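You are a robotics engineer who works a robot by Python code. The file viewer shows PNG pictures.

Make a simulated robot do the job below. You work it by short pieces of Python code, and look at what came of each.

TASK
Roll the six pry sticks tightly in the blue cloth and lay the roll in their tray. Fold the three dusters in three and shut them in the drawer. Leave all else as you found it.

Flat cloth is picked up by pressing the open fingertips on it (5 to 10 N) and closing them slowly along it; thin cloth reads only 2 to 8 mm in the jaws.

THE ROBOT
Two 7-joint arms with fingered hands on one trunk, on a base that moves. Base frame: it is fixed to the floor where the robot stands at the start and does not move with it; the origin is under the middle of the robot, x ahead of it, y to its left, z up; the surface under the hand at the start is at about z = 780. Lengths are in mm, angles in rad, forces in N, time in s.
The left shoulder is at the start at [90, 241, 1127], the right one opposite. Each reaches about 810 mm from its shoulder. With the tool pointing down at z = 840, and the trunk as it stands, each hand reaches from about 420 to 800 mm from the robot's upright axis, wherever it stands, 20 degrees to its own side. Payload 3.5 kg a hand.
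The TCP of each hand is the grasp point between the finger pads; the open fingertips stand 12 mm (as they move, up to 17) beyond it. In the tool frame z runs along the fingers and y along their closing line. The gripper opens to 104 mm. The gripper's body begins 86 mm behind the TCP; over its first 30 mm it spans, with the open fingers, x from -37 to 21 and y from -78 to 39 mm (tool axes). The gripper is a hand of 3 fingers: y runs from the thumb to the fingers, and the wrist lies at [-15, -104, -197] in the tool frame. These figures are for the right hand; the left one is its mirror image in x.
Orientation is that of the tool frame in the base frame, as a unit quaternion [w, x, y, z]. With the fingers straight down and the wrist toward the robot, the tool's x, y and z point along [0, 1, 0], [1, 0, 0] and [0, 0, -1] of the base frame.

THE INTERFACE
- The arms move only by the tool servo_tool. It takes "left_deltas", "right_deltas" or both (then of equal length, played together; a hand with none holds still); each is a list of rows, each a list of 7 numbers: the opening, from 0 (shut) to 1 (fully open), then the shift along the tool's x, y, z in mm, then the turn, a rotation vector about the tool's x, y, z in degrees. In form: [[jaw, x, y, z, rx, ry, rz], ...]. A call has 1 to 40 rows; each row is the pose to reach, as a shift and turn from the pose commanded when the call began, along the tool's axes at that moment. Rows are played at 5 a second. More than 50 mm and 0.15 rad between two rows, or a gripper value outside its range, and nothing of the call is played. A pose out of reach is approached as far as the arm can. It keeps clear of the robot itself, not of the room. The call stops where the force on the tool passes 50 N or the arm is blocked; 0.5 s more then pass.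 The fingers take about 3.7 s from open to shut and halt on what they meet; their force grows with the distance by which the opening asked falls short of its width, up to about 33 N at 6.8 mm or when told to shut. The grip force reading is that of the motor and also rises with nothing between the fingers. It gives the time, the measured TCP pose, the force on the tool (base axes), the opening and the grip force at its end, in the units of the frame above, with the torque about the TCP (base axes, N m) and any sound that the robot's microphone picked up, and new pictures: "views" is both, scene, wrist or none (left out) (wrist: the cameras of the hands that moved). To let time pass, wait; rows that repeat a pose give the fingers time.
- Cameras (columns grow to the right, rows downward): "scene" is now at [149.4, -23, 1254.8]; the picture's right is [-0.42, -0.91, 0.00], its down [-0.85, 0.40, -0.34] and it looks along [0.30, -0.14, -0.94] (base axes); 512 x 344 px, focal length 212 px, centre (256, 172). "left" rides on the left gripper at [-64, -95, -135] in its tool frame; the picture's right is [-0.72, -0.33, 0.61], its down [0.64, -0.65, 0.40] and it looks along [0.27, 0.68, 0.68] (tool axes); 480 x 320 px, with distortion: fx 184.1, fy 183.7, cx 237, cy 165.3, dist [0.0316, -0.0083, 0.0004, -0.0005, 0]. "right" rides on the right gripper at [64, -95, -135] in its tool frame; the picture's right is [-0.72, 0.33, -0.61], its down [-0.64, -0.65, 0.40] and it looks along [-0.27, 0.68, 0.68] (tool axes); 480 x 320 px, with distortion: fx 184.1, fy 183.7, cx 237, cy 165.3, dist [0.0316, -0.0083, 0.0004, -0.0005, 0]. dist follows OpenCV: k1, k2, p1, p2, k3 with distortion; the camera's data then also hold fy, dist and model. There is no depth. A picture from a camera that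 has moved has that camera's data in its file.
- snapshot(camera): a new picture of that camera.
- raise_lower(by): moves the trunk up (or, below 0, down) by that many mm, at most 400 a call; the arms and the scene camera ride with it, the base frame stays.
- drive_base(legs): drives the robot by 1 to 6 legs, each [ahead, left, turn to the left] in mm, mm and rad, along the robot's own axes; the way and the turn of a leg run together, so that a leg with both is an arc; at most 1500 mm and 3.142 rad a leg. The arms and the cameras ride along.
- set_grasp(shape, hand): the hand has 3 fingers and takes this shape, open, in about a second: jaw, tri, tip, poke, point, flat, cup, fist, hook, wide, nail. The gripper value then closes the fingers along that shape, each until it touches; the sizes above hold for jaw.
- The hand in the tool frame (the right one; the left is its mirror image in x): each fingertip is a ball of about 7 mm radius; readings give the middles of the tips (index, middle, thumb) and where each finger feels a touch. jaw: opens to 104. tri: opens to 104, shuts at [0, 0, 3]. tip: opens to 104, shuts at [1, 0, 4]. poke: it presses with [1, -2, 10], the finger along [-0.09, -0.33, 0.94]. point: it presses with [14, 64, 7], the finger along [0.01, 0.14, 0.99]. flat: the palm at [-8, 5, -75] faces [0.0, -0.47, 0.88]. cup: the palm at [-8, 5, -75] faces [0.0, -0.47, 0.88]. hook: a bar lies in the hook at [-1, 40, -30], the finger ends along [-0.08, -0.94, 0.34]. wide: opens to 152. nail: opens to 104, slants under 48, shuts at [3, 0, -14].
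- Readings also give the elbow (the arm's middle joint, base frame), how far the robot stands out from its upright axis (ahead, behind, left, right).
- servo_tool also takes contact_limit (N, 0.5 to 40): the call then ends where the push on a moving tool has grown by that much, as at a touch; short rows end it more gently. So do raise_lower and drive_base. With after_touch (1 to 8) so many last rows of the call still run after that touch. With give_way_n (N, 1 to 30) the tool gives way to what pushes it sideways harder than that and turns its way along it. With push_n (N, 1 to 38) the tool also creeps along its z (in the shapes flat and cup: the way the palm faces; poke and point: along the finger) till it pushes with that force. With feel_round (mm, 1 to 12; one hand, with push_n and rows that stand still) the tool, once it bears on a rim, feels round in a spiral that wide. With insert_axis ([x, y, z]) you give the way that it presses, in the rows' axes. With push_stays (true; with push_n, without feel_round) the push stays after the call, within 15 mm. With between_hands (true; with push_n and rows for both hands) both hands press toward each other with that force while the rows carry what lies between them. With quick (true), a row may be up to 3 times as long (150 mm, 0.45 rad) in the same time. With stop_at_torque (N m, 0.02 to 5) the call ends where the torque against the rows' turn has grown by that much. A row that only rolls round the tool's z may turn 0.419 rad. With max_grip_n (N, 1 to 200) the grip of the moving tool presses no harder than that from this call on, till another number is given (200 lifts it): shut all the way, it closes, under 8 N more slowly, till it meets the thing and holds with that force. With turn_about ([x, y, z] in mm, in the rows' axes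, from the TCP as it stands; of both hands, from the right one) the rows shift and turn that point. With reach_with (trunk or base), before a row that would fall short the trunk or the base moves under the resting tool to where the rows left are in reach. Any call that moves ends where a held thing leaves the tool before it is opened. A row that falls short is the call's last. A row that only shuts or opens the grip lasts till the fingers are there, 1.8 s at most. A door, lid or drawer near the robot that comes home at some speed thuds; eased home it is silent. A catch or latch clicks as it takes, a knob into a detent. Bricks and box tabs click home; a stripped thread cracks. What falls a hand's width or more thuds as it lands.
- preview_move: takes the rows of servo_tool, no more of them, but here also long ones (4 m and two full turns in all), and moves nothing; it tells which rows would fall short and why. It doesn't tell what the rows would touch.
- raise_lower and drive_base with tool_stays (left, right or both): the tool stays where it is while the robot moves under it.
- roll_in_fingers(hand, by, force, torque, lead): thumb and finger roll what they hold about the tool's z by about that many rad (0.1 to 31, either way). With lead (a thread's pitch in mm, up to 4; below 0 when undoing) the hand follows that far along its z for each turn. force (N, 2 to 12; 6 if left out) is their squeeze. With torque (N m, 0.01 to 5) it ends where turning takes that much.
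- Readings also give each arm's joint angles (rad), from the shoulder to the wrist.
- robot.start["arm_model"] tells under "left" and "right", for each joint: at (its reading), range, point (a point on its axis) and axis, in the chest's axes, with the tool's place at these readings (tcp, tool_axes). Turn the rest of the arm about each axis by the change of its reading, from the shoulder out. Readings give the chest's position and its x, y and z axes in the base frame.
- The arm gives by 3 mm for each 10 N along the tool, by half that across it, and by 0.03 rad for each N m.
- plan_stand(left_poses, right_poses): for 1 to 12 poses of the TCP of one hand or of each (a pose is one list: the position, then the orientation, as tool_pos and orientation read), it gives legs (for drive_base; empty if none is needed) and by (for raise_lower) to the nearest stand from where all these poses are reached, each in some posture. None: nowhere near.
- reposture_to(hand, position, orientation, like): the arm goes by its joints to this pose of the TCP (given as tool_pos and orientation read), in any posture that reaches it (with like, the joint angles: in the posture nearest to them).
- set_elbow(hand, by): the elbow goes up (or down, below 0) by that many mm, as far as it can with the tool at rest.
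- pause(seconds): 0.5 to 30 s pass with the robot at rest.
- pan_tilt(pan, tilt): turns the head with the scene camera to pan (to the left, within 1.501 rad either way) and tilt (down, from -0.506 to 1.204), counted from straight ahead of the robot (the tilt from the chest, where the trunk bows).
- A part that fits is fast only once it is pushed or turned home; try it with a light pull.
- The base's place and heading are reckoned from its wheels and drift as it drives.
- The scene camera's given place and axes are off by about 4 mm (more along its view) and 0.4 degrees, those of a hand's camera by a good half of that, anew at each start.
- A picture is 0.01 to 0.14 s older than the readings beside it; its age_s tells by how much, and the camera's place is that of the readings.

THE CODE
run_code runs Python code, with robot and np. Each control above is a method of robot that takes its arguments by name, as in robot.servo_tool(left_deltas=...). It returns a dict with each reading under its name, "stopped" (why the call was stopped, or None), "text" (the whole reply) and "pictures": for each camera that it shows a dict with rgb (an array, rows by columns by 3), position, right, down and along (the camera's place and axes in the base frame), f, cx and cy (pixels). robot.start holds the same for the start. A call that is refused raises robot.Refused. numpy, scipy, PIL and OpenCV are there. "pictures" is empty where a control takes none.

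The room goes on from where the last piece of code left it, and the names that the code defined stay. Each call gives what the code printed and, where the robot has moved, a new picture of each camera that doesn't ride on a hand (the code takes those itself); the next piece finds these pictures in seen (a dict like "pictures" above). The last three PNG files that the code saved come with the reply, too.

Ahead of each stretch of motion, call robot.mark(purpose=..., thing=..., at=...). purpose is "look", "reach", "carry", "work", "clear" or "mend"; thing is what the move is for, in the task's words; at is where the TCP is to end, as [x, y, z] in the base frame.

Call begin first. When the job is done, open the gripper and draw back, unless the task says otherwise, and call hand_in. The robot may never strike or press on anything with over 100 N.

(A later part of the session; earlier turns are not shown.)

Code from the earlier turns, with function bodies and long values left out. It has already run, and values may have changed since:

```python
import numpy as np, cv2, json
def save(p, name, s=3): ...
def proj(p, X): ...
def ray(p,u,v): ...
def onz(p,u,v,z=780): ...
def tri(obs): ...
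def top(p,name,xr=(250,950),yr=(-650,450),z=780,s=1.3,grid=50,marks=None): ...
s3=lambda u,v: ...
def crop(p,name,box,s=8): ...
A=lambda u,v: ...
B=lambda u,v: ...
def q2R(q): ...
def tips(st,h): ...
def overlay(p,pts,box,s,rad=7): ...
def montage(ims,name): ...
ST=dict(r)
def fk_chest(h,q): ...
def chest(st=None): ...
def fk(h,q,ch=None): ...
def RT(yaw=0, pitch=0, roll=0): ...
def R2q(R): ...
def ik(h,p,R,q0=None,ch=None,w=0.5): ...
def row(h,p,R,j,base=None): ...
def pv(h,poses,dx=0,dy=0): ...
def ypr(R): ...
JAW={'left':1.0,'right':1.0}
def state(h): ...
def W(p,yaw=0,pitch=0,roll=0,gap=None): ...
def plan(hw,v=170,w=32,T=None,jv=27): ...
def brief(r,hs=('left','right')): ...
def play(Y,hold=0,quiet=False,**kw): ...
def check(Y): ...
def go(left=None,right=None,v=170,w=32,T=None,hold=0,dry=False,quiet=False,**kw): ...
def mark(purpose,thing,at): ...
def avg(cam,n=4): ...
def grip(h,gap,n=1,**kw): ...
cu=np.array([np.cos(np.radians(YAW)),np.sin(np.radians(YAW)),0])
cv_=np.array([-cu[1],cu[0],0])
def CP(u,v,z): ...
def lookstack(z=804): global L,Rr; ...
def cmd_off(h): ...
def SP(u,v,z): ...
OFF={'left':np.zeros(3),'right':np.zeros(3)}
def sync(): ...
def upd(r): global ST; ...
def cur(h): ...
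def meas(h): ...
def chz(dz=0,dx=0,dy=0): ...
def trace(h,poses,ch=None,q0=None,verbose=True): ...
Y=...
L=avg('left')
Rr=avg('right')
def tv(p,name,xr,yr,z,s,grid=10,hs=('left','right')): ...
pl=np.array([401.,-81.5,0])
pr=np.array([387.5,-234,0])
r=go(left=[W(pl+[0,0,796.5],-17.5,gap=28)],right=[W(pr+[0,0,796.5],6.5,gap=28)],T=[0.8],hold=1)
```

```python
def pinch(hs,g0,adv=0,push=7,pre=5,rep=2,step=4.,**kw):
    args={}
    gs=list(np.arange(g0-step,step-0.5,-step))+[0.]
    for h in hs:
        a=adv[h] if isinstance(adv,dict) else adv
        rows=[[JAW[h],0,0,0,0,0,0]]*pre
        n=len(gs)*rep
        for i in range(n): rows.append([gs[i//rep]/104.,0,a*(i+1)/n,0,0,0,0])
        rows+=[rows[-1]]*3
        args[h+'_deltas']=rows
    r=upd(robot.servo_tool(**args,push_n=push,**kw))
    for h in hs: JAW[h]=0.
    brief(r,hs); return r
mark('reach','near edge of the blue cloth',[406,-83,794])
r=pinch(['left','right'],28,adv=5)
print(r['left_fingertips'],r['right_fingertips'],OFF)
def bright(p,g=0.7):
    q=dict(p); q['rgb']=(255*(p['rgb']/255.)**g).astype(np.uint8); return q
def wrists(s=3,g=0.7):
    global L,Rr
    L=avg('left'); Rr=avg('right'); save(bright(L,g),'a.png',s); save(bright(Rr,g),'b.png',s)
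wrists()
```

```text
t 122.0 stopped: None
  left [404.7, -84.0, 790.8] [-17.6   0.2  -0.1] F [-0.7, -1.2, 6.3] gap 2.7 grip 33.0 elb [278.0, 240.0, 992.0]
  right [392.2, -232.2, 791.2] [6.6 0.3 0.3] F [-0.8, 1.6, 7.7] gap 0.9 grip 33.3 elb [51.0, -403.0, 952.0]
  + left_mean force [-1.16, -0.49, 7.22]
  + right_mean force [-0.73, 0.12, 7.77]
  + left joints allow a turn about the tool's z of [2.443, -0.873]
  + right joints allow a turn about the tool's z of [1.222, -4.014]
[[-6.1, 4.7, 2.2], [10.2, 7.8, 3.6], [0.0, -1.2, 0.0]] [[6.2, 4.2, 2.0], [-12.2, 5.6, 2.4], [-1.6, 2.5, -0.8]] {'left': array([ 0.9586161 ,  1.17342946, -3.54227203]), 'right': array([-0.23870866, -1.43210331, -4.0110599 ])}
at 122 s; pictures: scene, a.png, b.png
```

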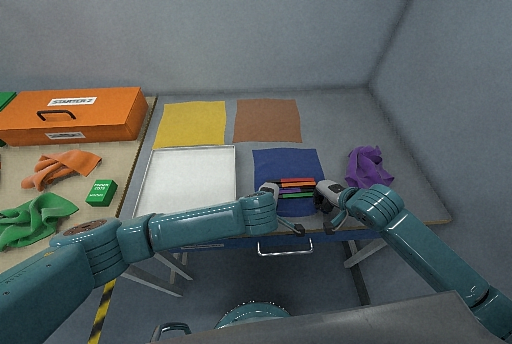

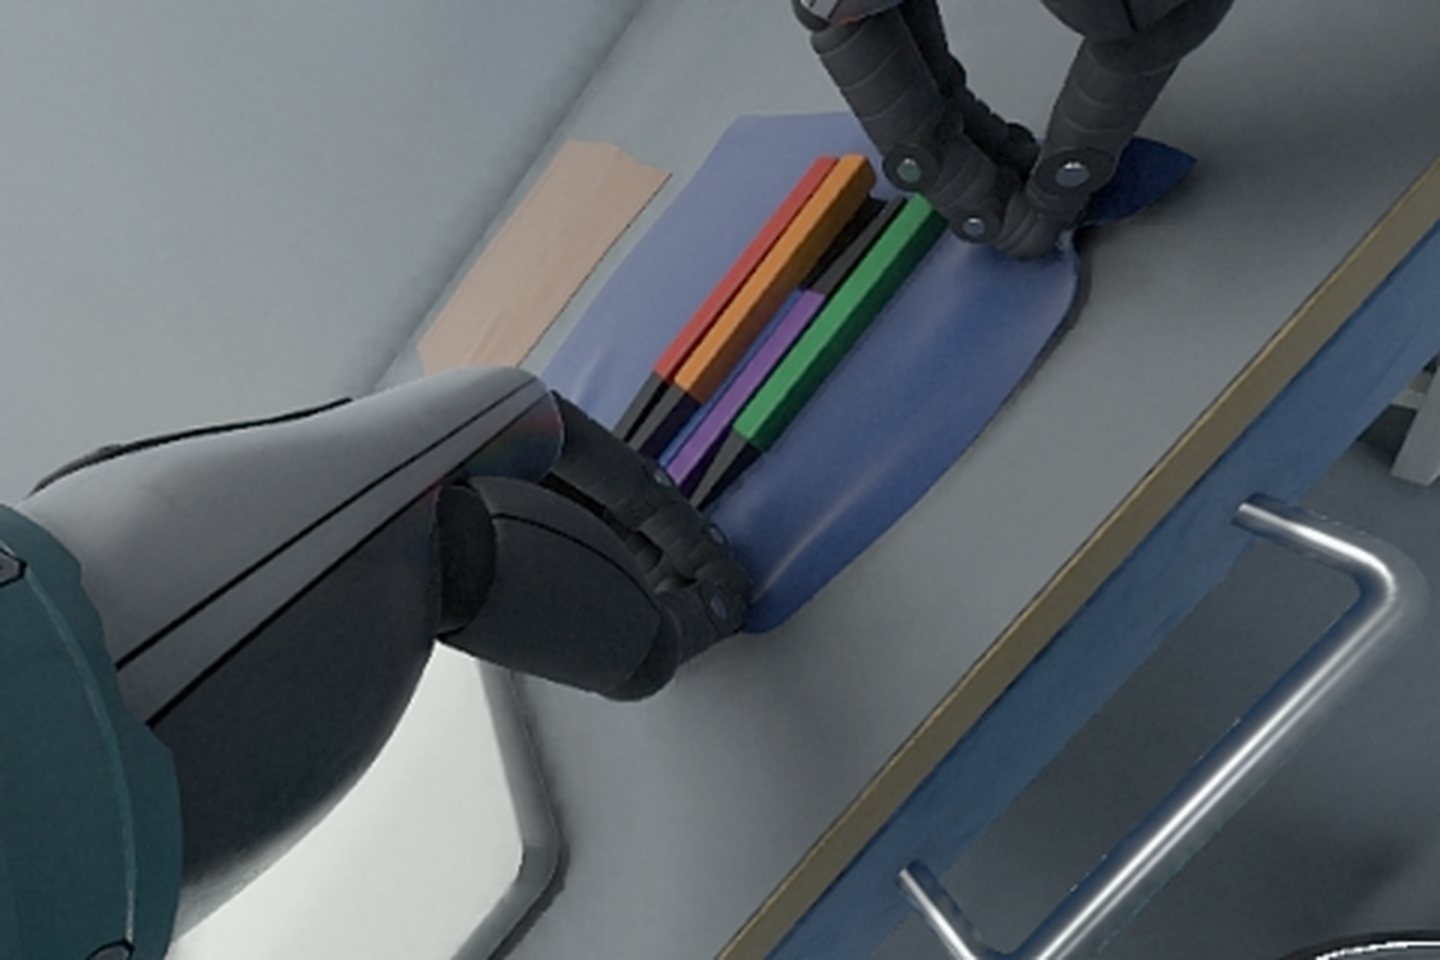

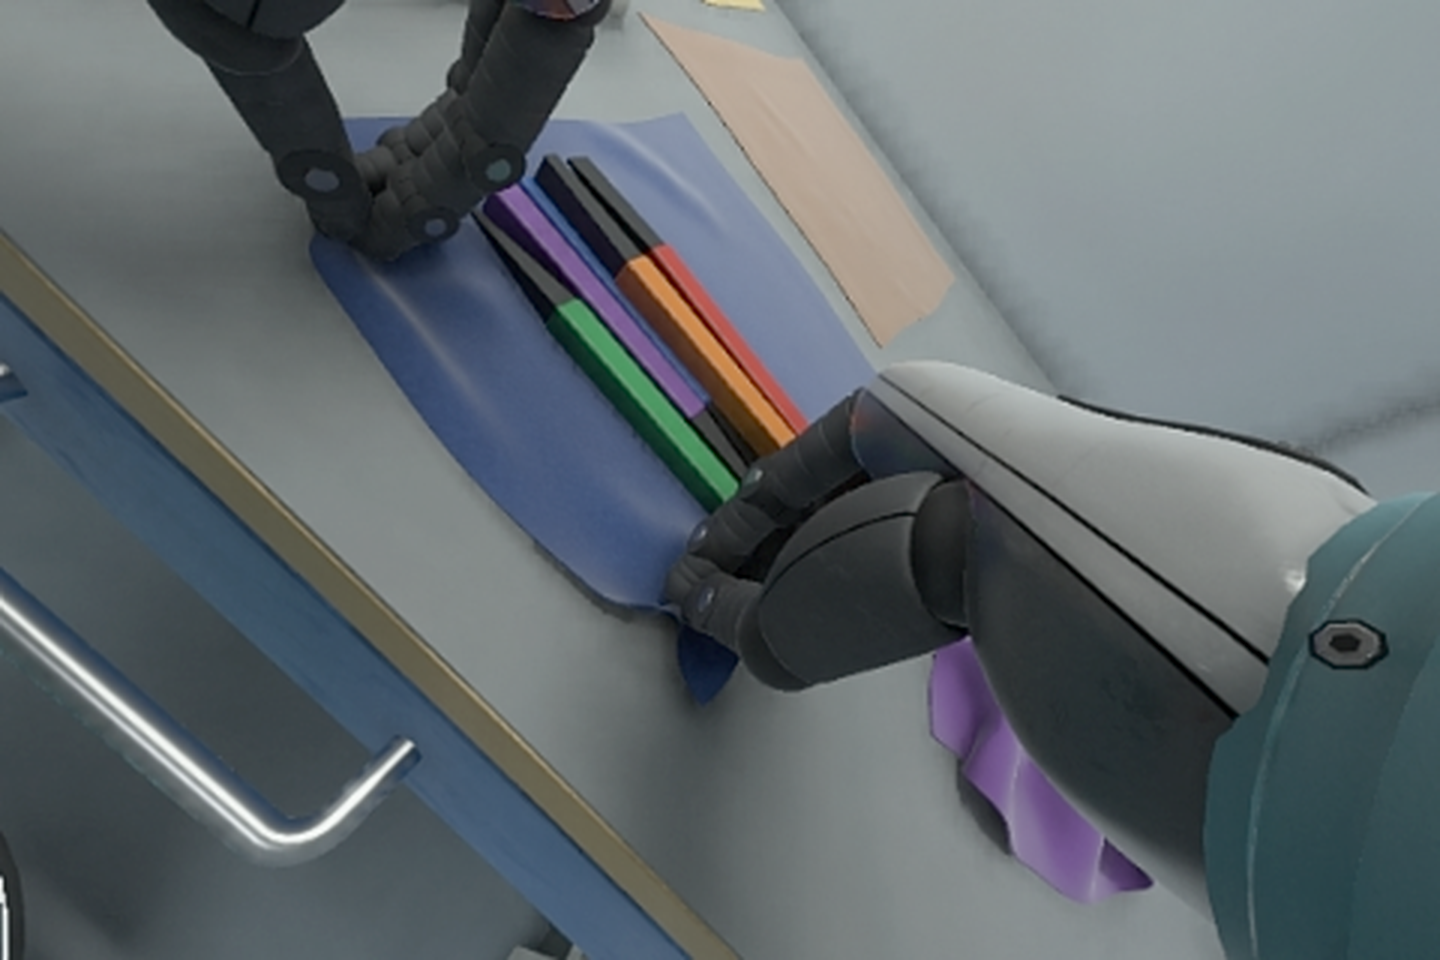

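```python
pl=meas('left'); pr=meas('right')
mark('work','blue cloth',pl+cu*18+[0,0,30])
r=go(left=[W(pl+cu*3+[0,0,12],-17,-1,0),W(pl+cu*18+[0,0,30],-14,-10,-3)],right=[W(pr+cu*3+[0,0,12],6,-1,0),W(pr+cu*18+[0,0,30],3,-10,3)],T=[0.6,0.8])
print(r['left_fingertips'],r['right_fingertips'])
wrists()
```

```text
t 123.9 stopped: None
  left [422.6, -86.3, 820.6] [-14.1 -10.1  -2.9] F [0.1, 0.0, -0.4] gap 0.9 grip 32.7 elb [293.0, 225.0, 1009.0]
  right [410.0, -233.8, 822.0] [  3.  -10.3   2.7] F [-0.4, -0.8, 0.1] gap 0.6 grip 32.9 elb [111.0, -392.0, 950.0]
  + left joints allow a turn about the tool's z of [2.094, -1.222]
  + right joints allow a turn about the tool's z of [0.873, -3.665]
[[-5.4, 6.0, 3.3], [9.6, 7.0, 4.3], [-0.6, 0.8, -0.9]] [[6.2, 4.2, 2.0], [-12.2, 5.6, 2.4], [-2.0, 3.8, -1.0]]
at 124 s; pictures: scene, a.png, b.png
```

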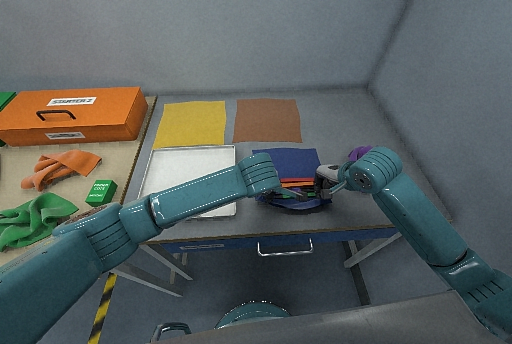

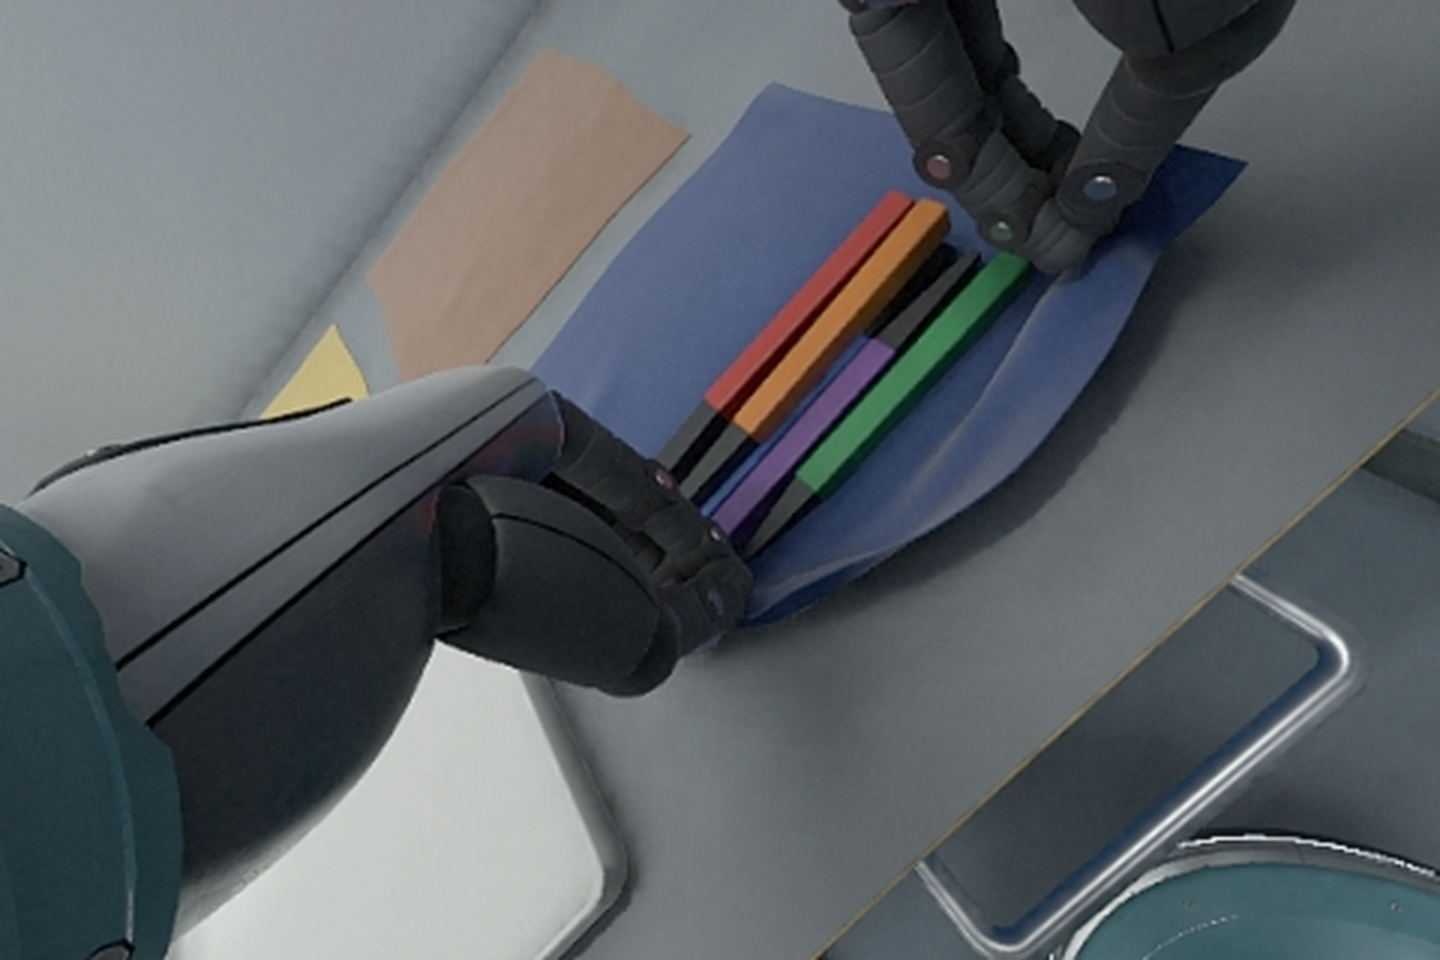

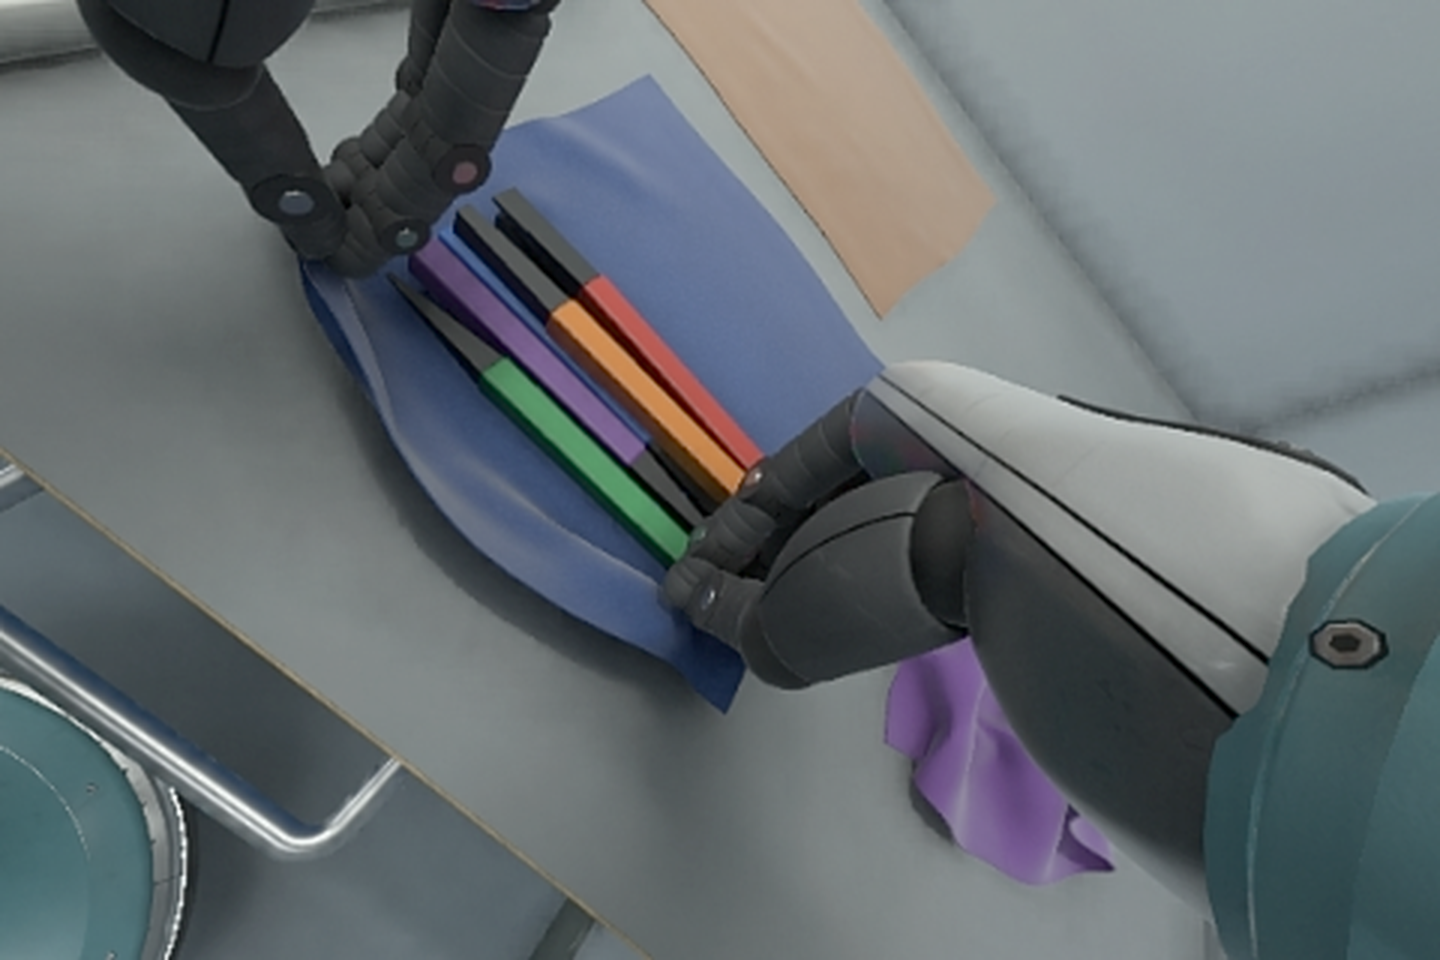

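```python
mark('work','blue cloth',pl+cu*62+[0,0,50])
r=go(left=[W(pl+cu*38+cv_*3+[0,0,46],-10,-23,-7),W(pl+cu*62+cv_*4+[0,0,50],-7,-36,-10)],right=[W(pr+cu*38-cv_*3+[0,0,46],-1,-23,7),W(pr+cu*62-cv_*4+[0,0,50],-4,-36,10)],T=[0.8,1.0])
wrists()
```

```text
t 126.2 stopped: None
  left [466.5, -85.4, 840.4] [ -6.7 -36.1  -9.8] F [0.8, 0.2, -1.6] gap 0.6 grip 32.4 elb [328.0, 178.0, 1073.0]
  right [453.8, -241.6, 841.1] [ -3.7 -35.8  10.1] F [0.6, -0.9, -0.7] gap 0.6 grip 33.4 elb [219.0, -368.0, 981.0]
  + left joints allow a turn about the tool's z of [1.047, -0.524]
  + right joints allow a turn about the tool's z of [1.92, -1.571]
at 126 s; pictures: scene, a.png, b.png
```

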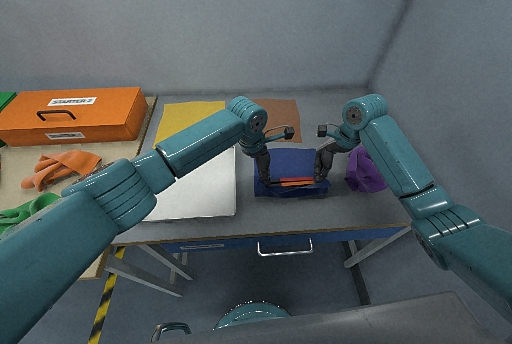

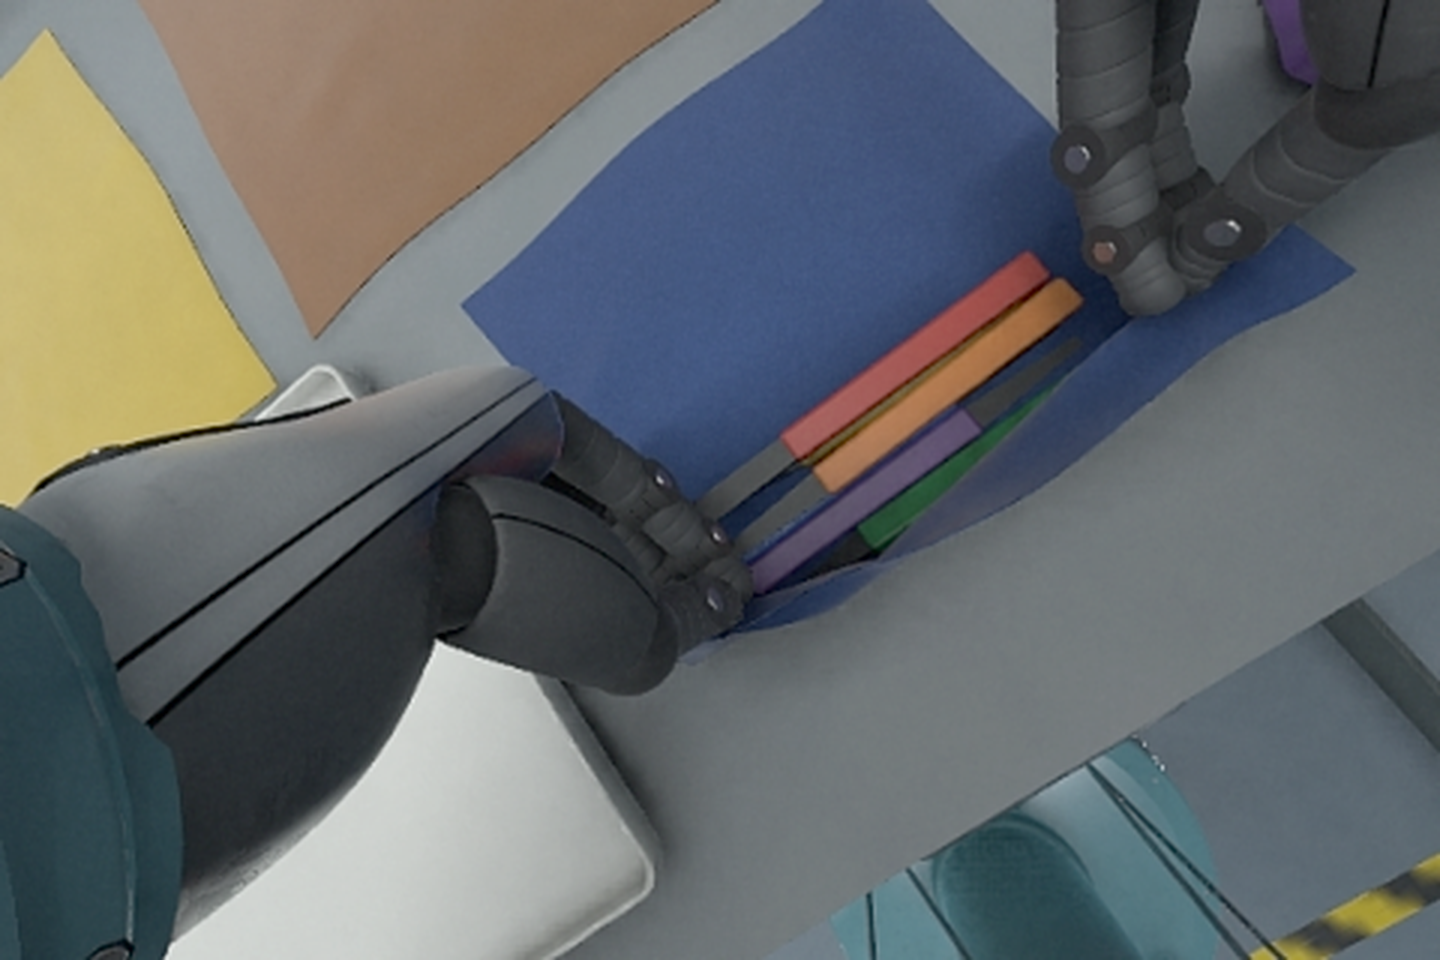

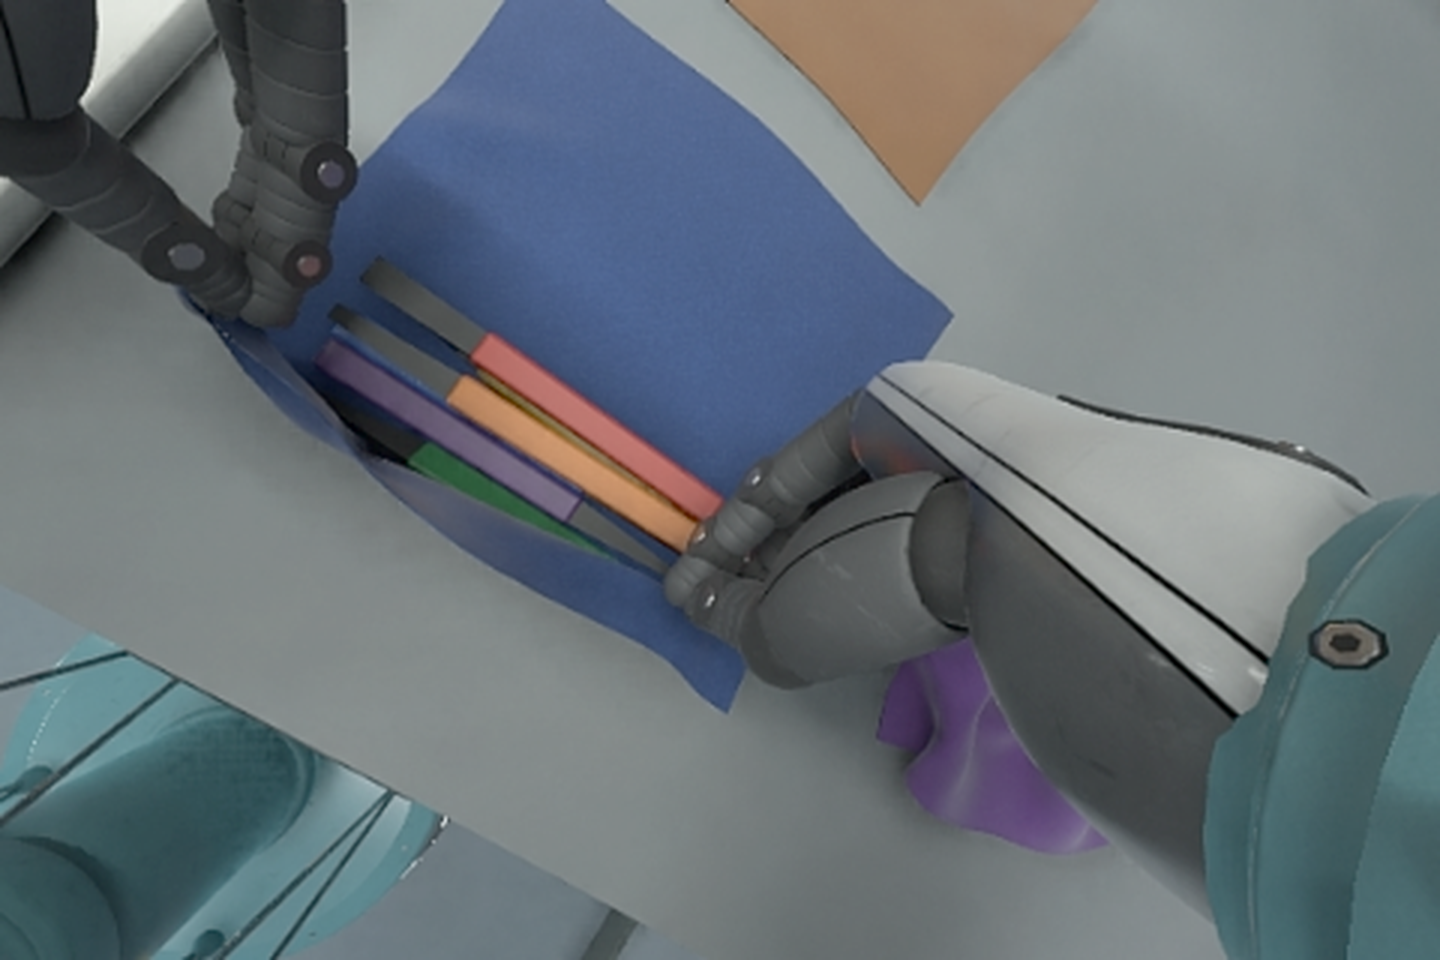

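```python
tv(bright(L),'a.png',(400,540),(-290,-20),805,4.5); tv(bright(Rr),'b.png',(400,540),(-290,-20),805,4.5)
S=avg('scene'); crop(bright(S),'c.png',(240,135,345,205),12)
T3=lambda u,v:(u/3,v/3)
for n,a,b in [('red junc',(788,443),(482,345)),('orange junc',(820,478),(456,390)),('purple junc',(972,420),(575,507)),('green junc',(865,535),(415,455)),('corner R',(1355,270),(728,713)),('far right corner',(0,0),(953,315))]:
    if a[0]: print(n,*tri([(L,*T3(*a)),(Rr,*T3(*b))]))
    else: print(n,onz(Rr,*T3(*b),783))
print(onz(L,*T3(462,305),783))
```

```text
red junc [ 498.36164478 -133.67495201  793.3715247 ] [0.7 0.7]
orange junc [ 479.43913548 -133.91331685  790.7984586 ] [1.1 1.1]
purple junc [ 460.75961378 -192.85826751  779.66900493] [1. 1.]
green junc [ 450.8391023  -132.32879534  783.84272207] [1.3 1.3]
corner R [ 428.61475606 -272.12510412  832.78977524] [0.4 0.4]
far right corner [ 625.46588417 -296.72120109  783.        ]
[649.87850791 -64.60460819 783.        ]
at 126 s; pictures: a.png, b.png, c.png
```

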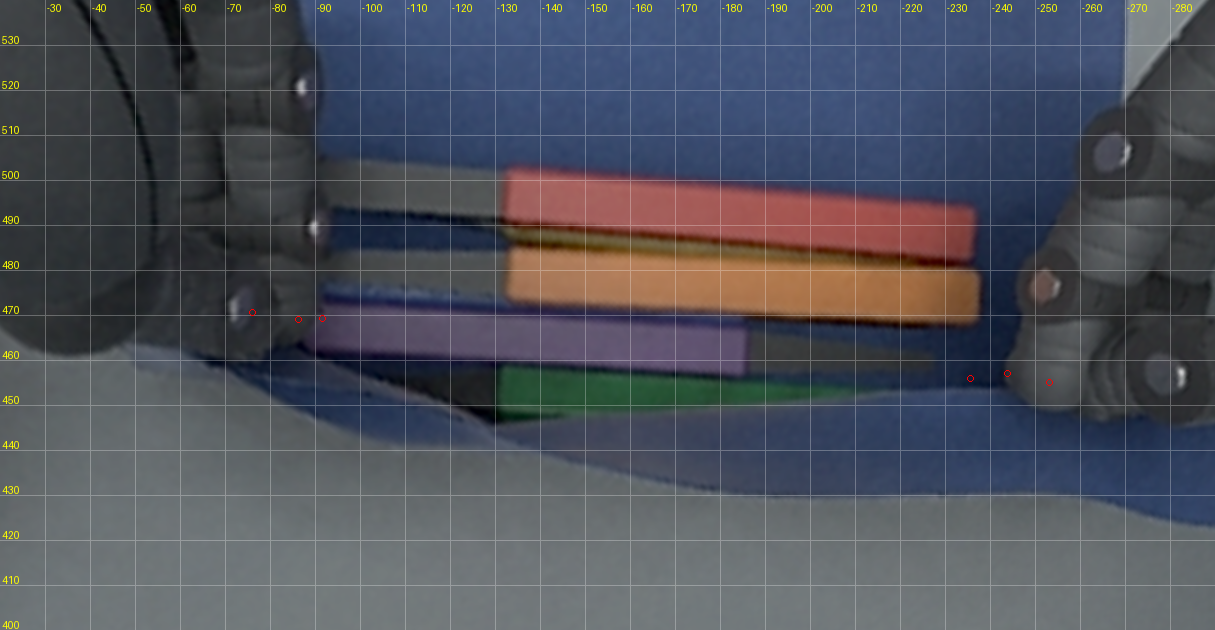

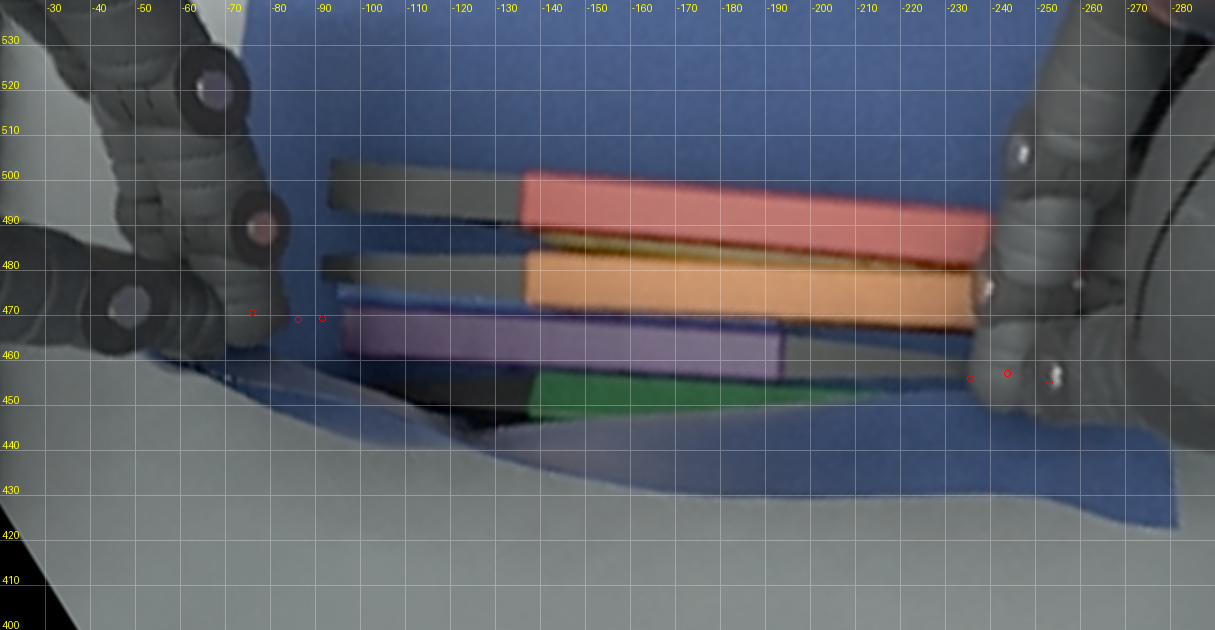

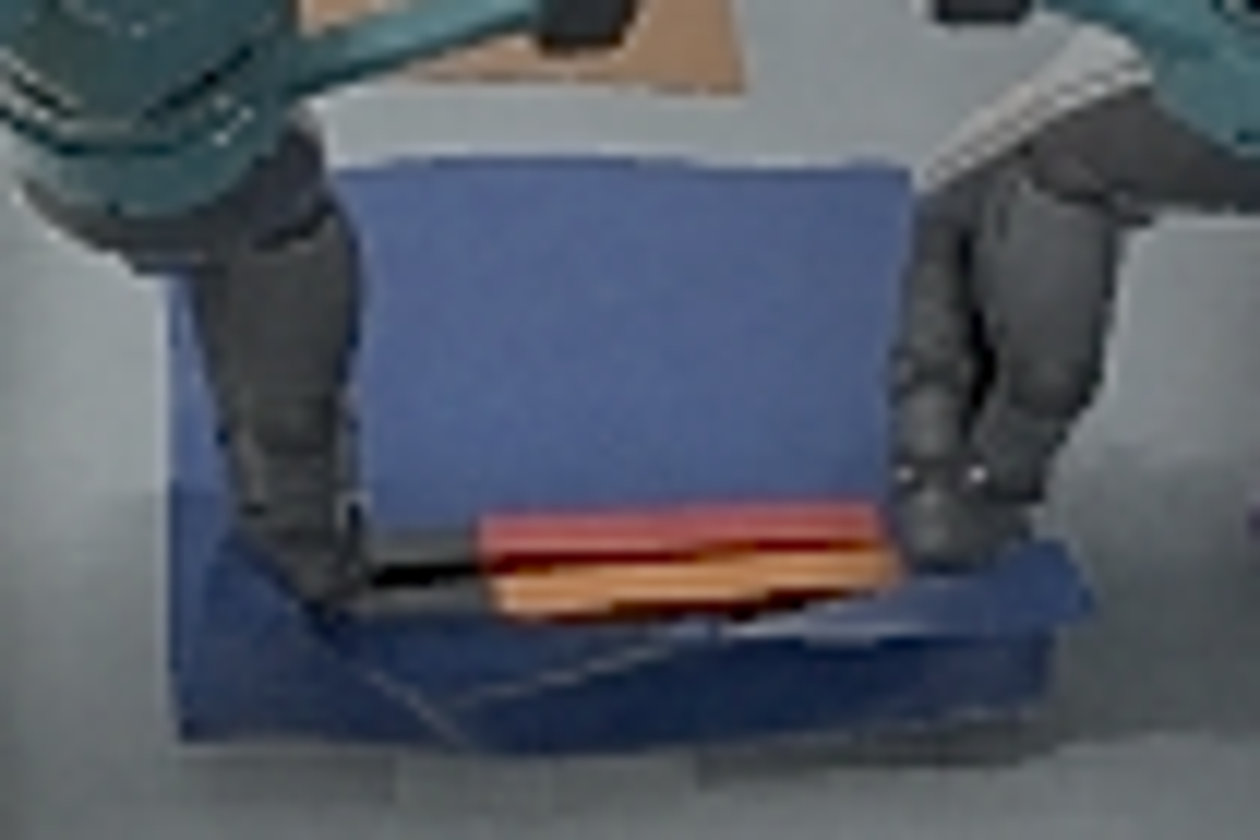

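```python
ql=meas('left'); qr=meas('right')
mark('work','blue cloth',ql+cu*68+[0,0,-17])
kw=dict(left=[W(ql+cu*35+[0,0,-1],-6,-33,-10),W(ql+cu*60+[0,0,-8],-6,-28,-10),W(ql+cu*68+[0,0,-17],-6,-26,-10)],right=[W(qr+cu*37+[0,0,-1],-5,-36,10),W(qr+cu*63+[0,0,-8],-5,-36,10),W(qr+cu*72+[0,0,-17],-5,-36,10)],T=[0.9,0.7,0.5])
Y=go(dry=True,**kw)
```

```text
11 rows every row is in reach
left fingertips at the last pose, as now bent (base frame): [[538.0, -99.0, 819.0], [540.0, -83.0, 815.0], [537.0, -93.0, 824.0]]
right fingertips at the last pose, as now bent (base frame): [[528.0, -243.0, 822.0], [526.0, -260.0, 816.0], [528.0, -251.0, 823.0]]
at 126 s; pictures: scene
```

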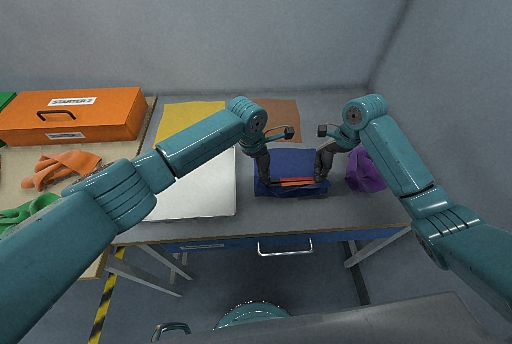

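```python
r=play(Y)
wrists()
S=avg('scene'); crop(bright(S),'c.png',(240,135,345,205),12)
```

```text
t 128.6 stopped: None
  left [534.2, -91.8, 824.1] [ -6.1 -26.2 -10.2] F [0.5, 0.0, -0.9] gap 0.6 grip 33.2 elb [332.0, 147.0, 1102.0]
  right [525.5, -248.9, 824.5] [ -4.7 -35.9  10.3] F [0.6, -0.5, -0.1] gap 0.6 grip 33.6 elb [273.0, -340.0, 1013.0]
  + left joints allow a turn about the tool's z of [0.698, -0.175]
  + right joints allow a turn about the tool's z of [1.222, -0.873]
at 129 s; pictures: scene, a.png, b.png, c.png
```

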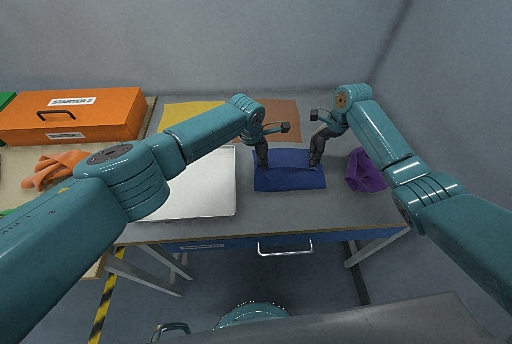

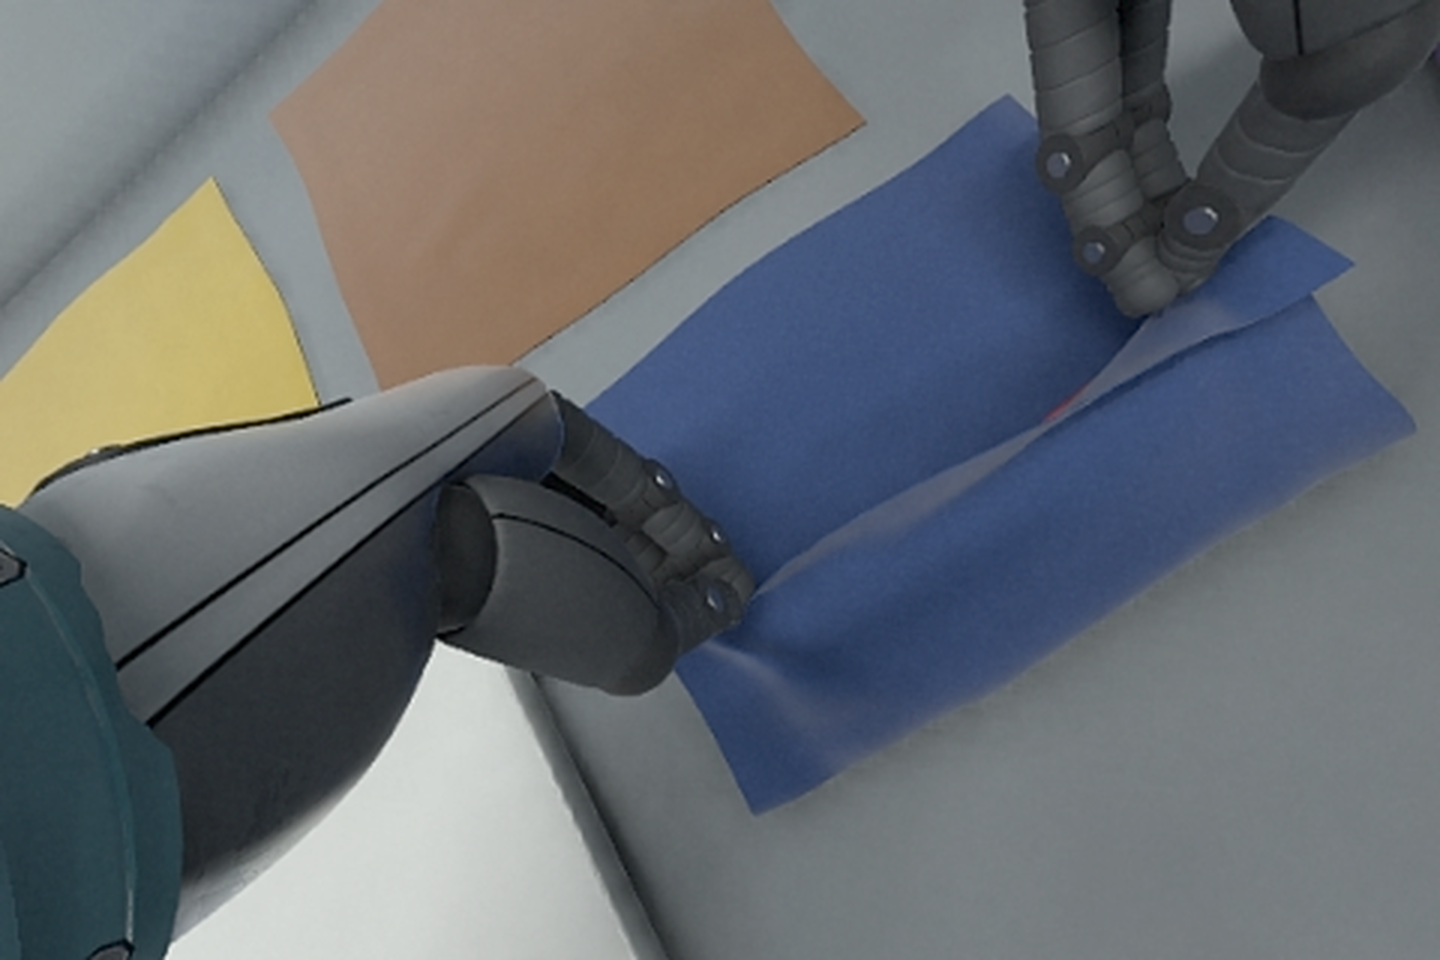

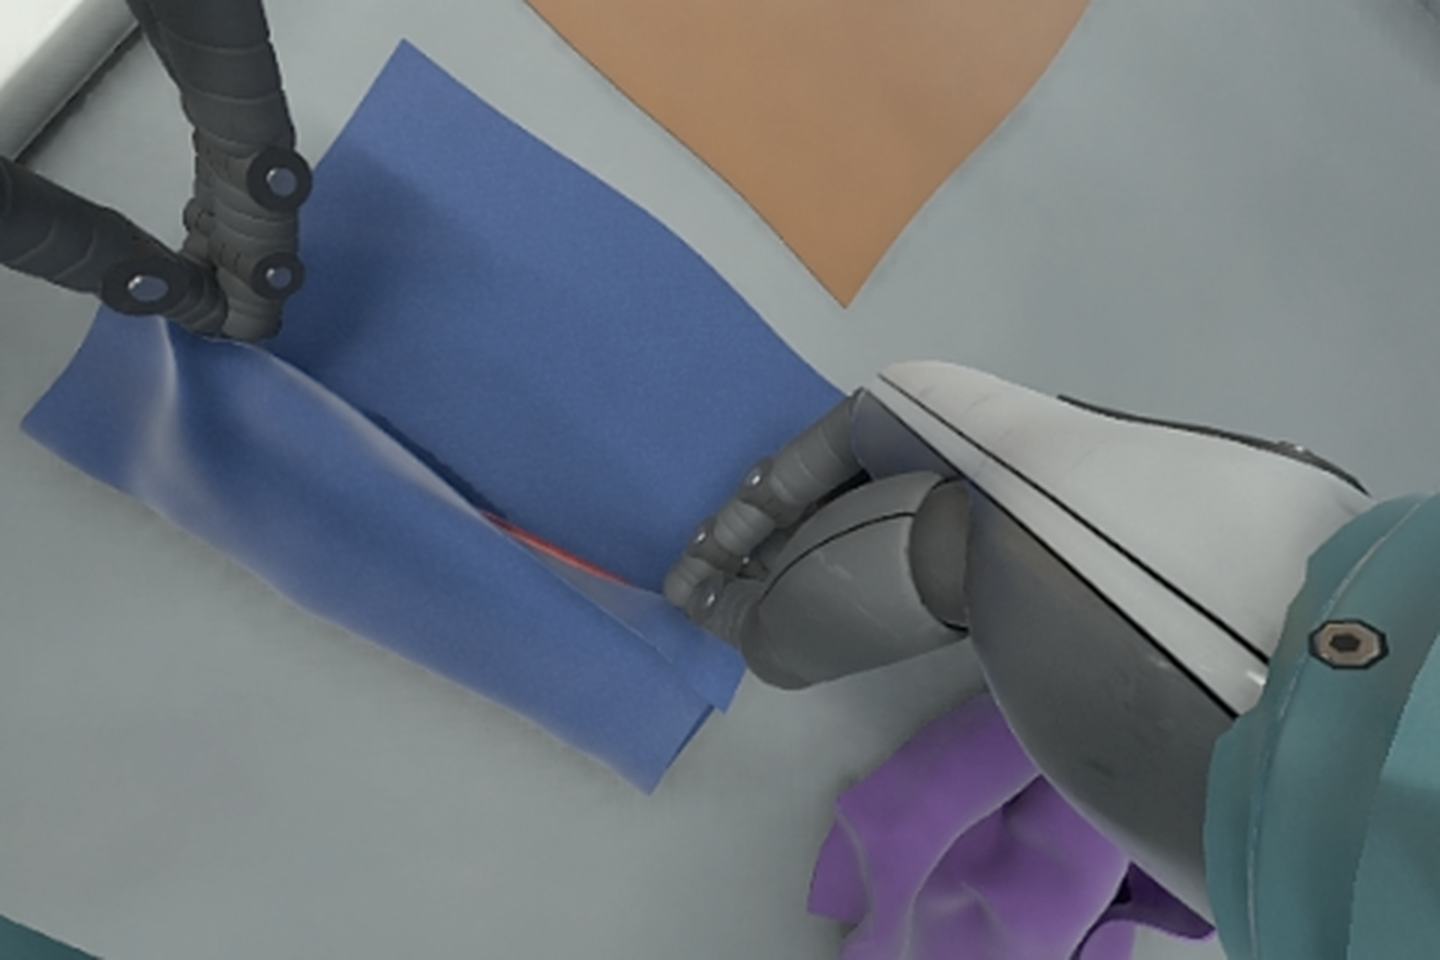

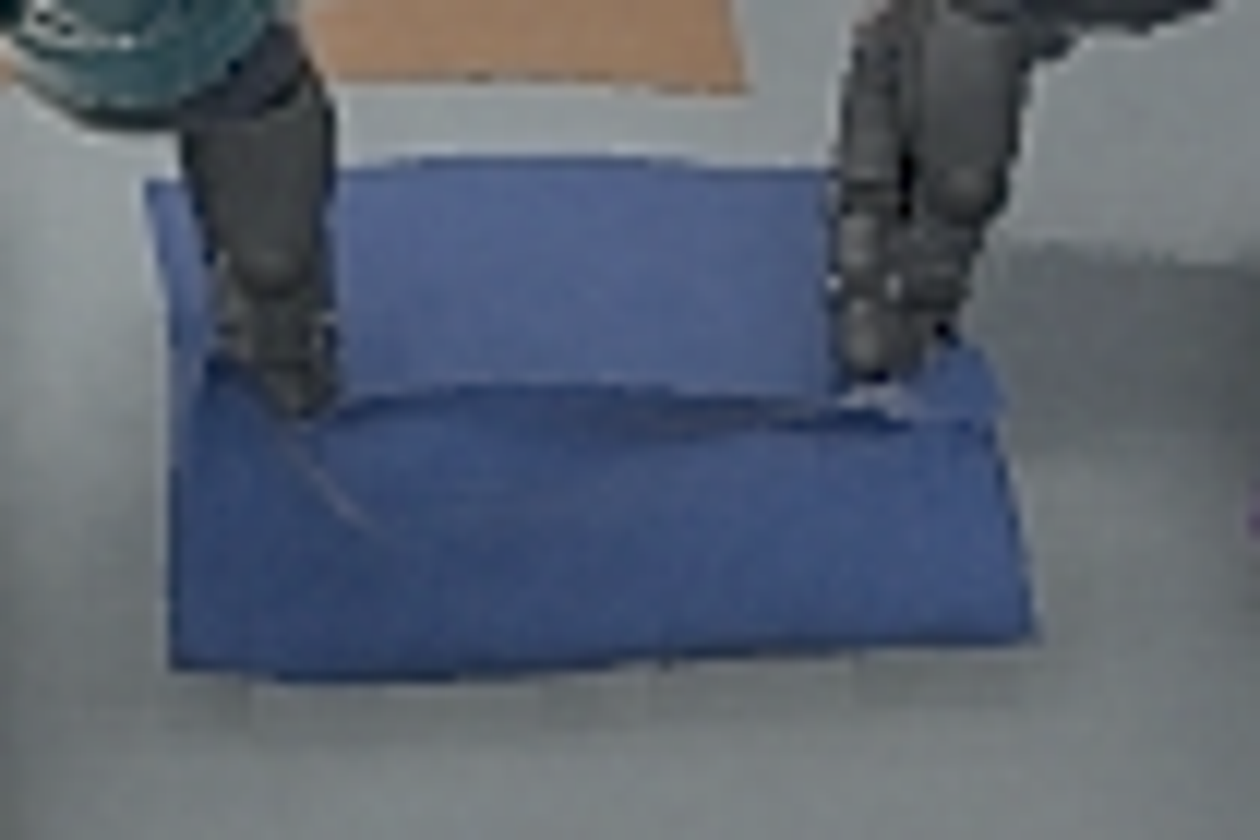

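```python
tv(bright(L),'a.png',(430,660),(-310,-20),795,4); tv(bright(Rr),'b.png',(430,660),(-310,-20),795,4)
tv(bright(S),'c.png',(430,660),(-310,-20),790,4)
```

```text
at 129 s; pictures: a.png, b.png, c.png
```

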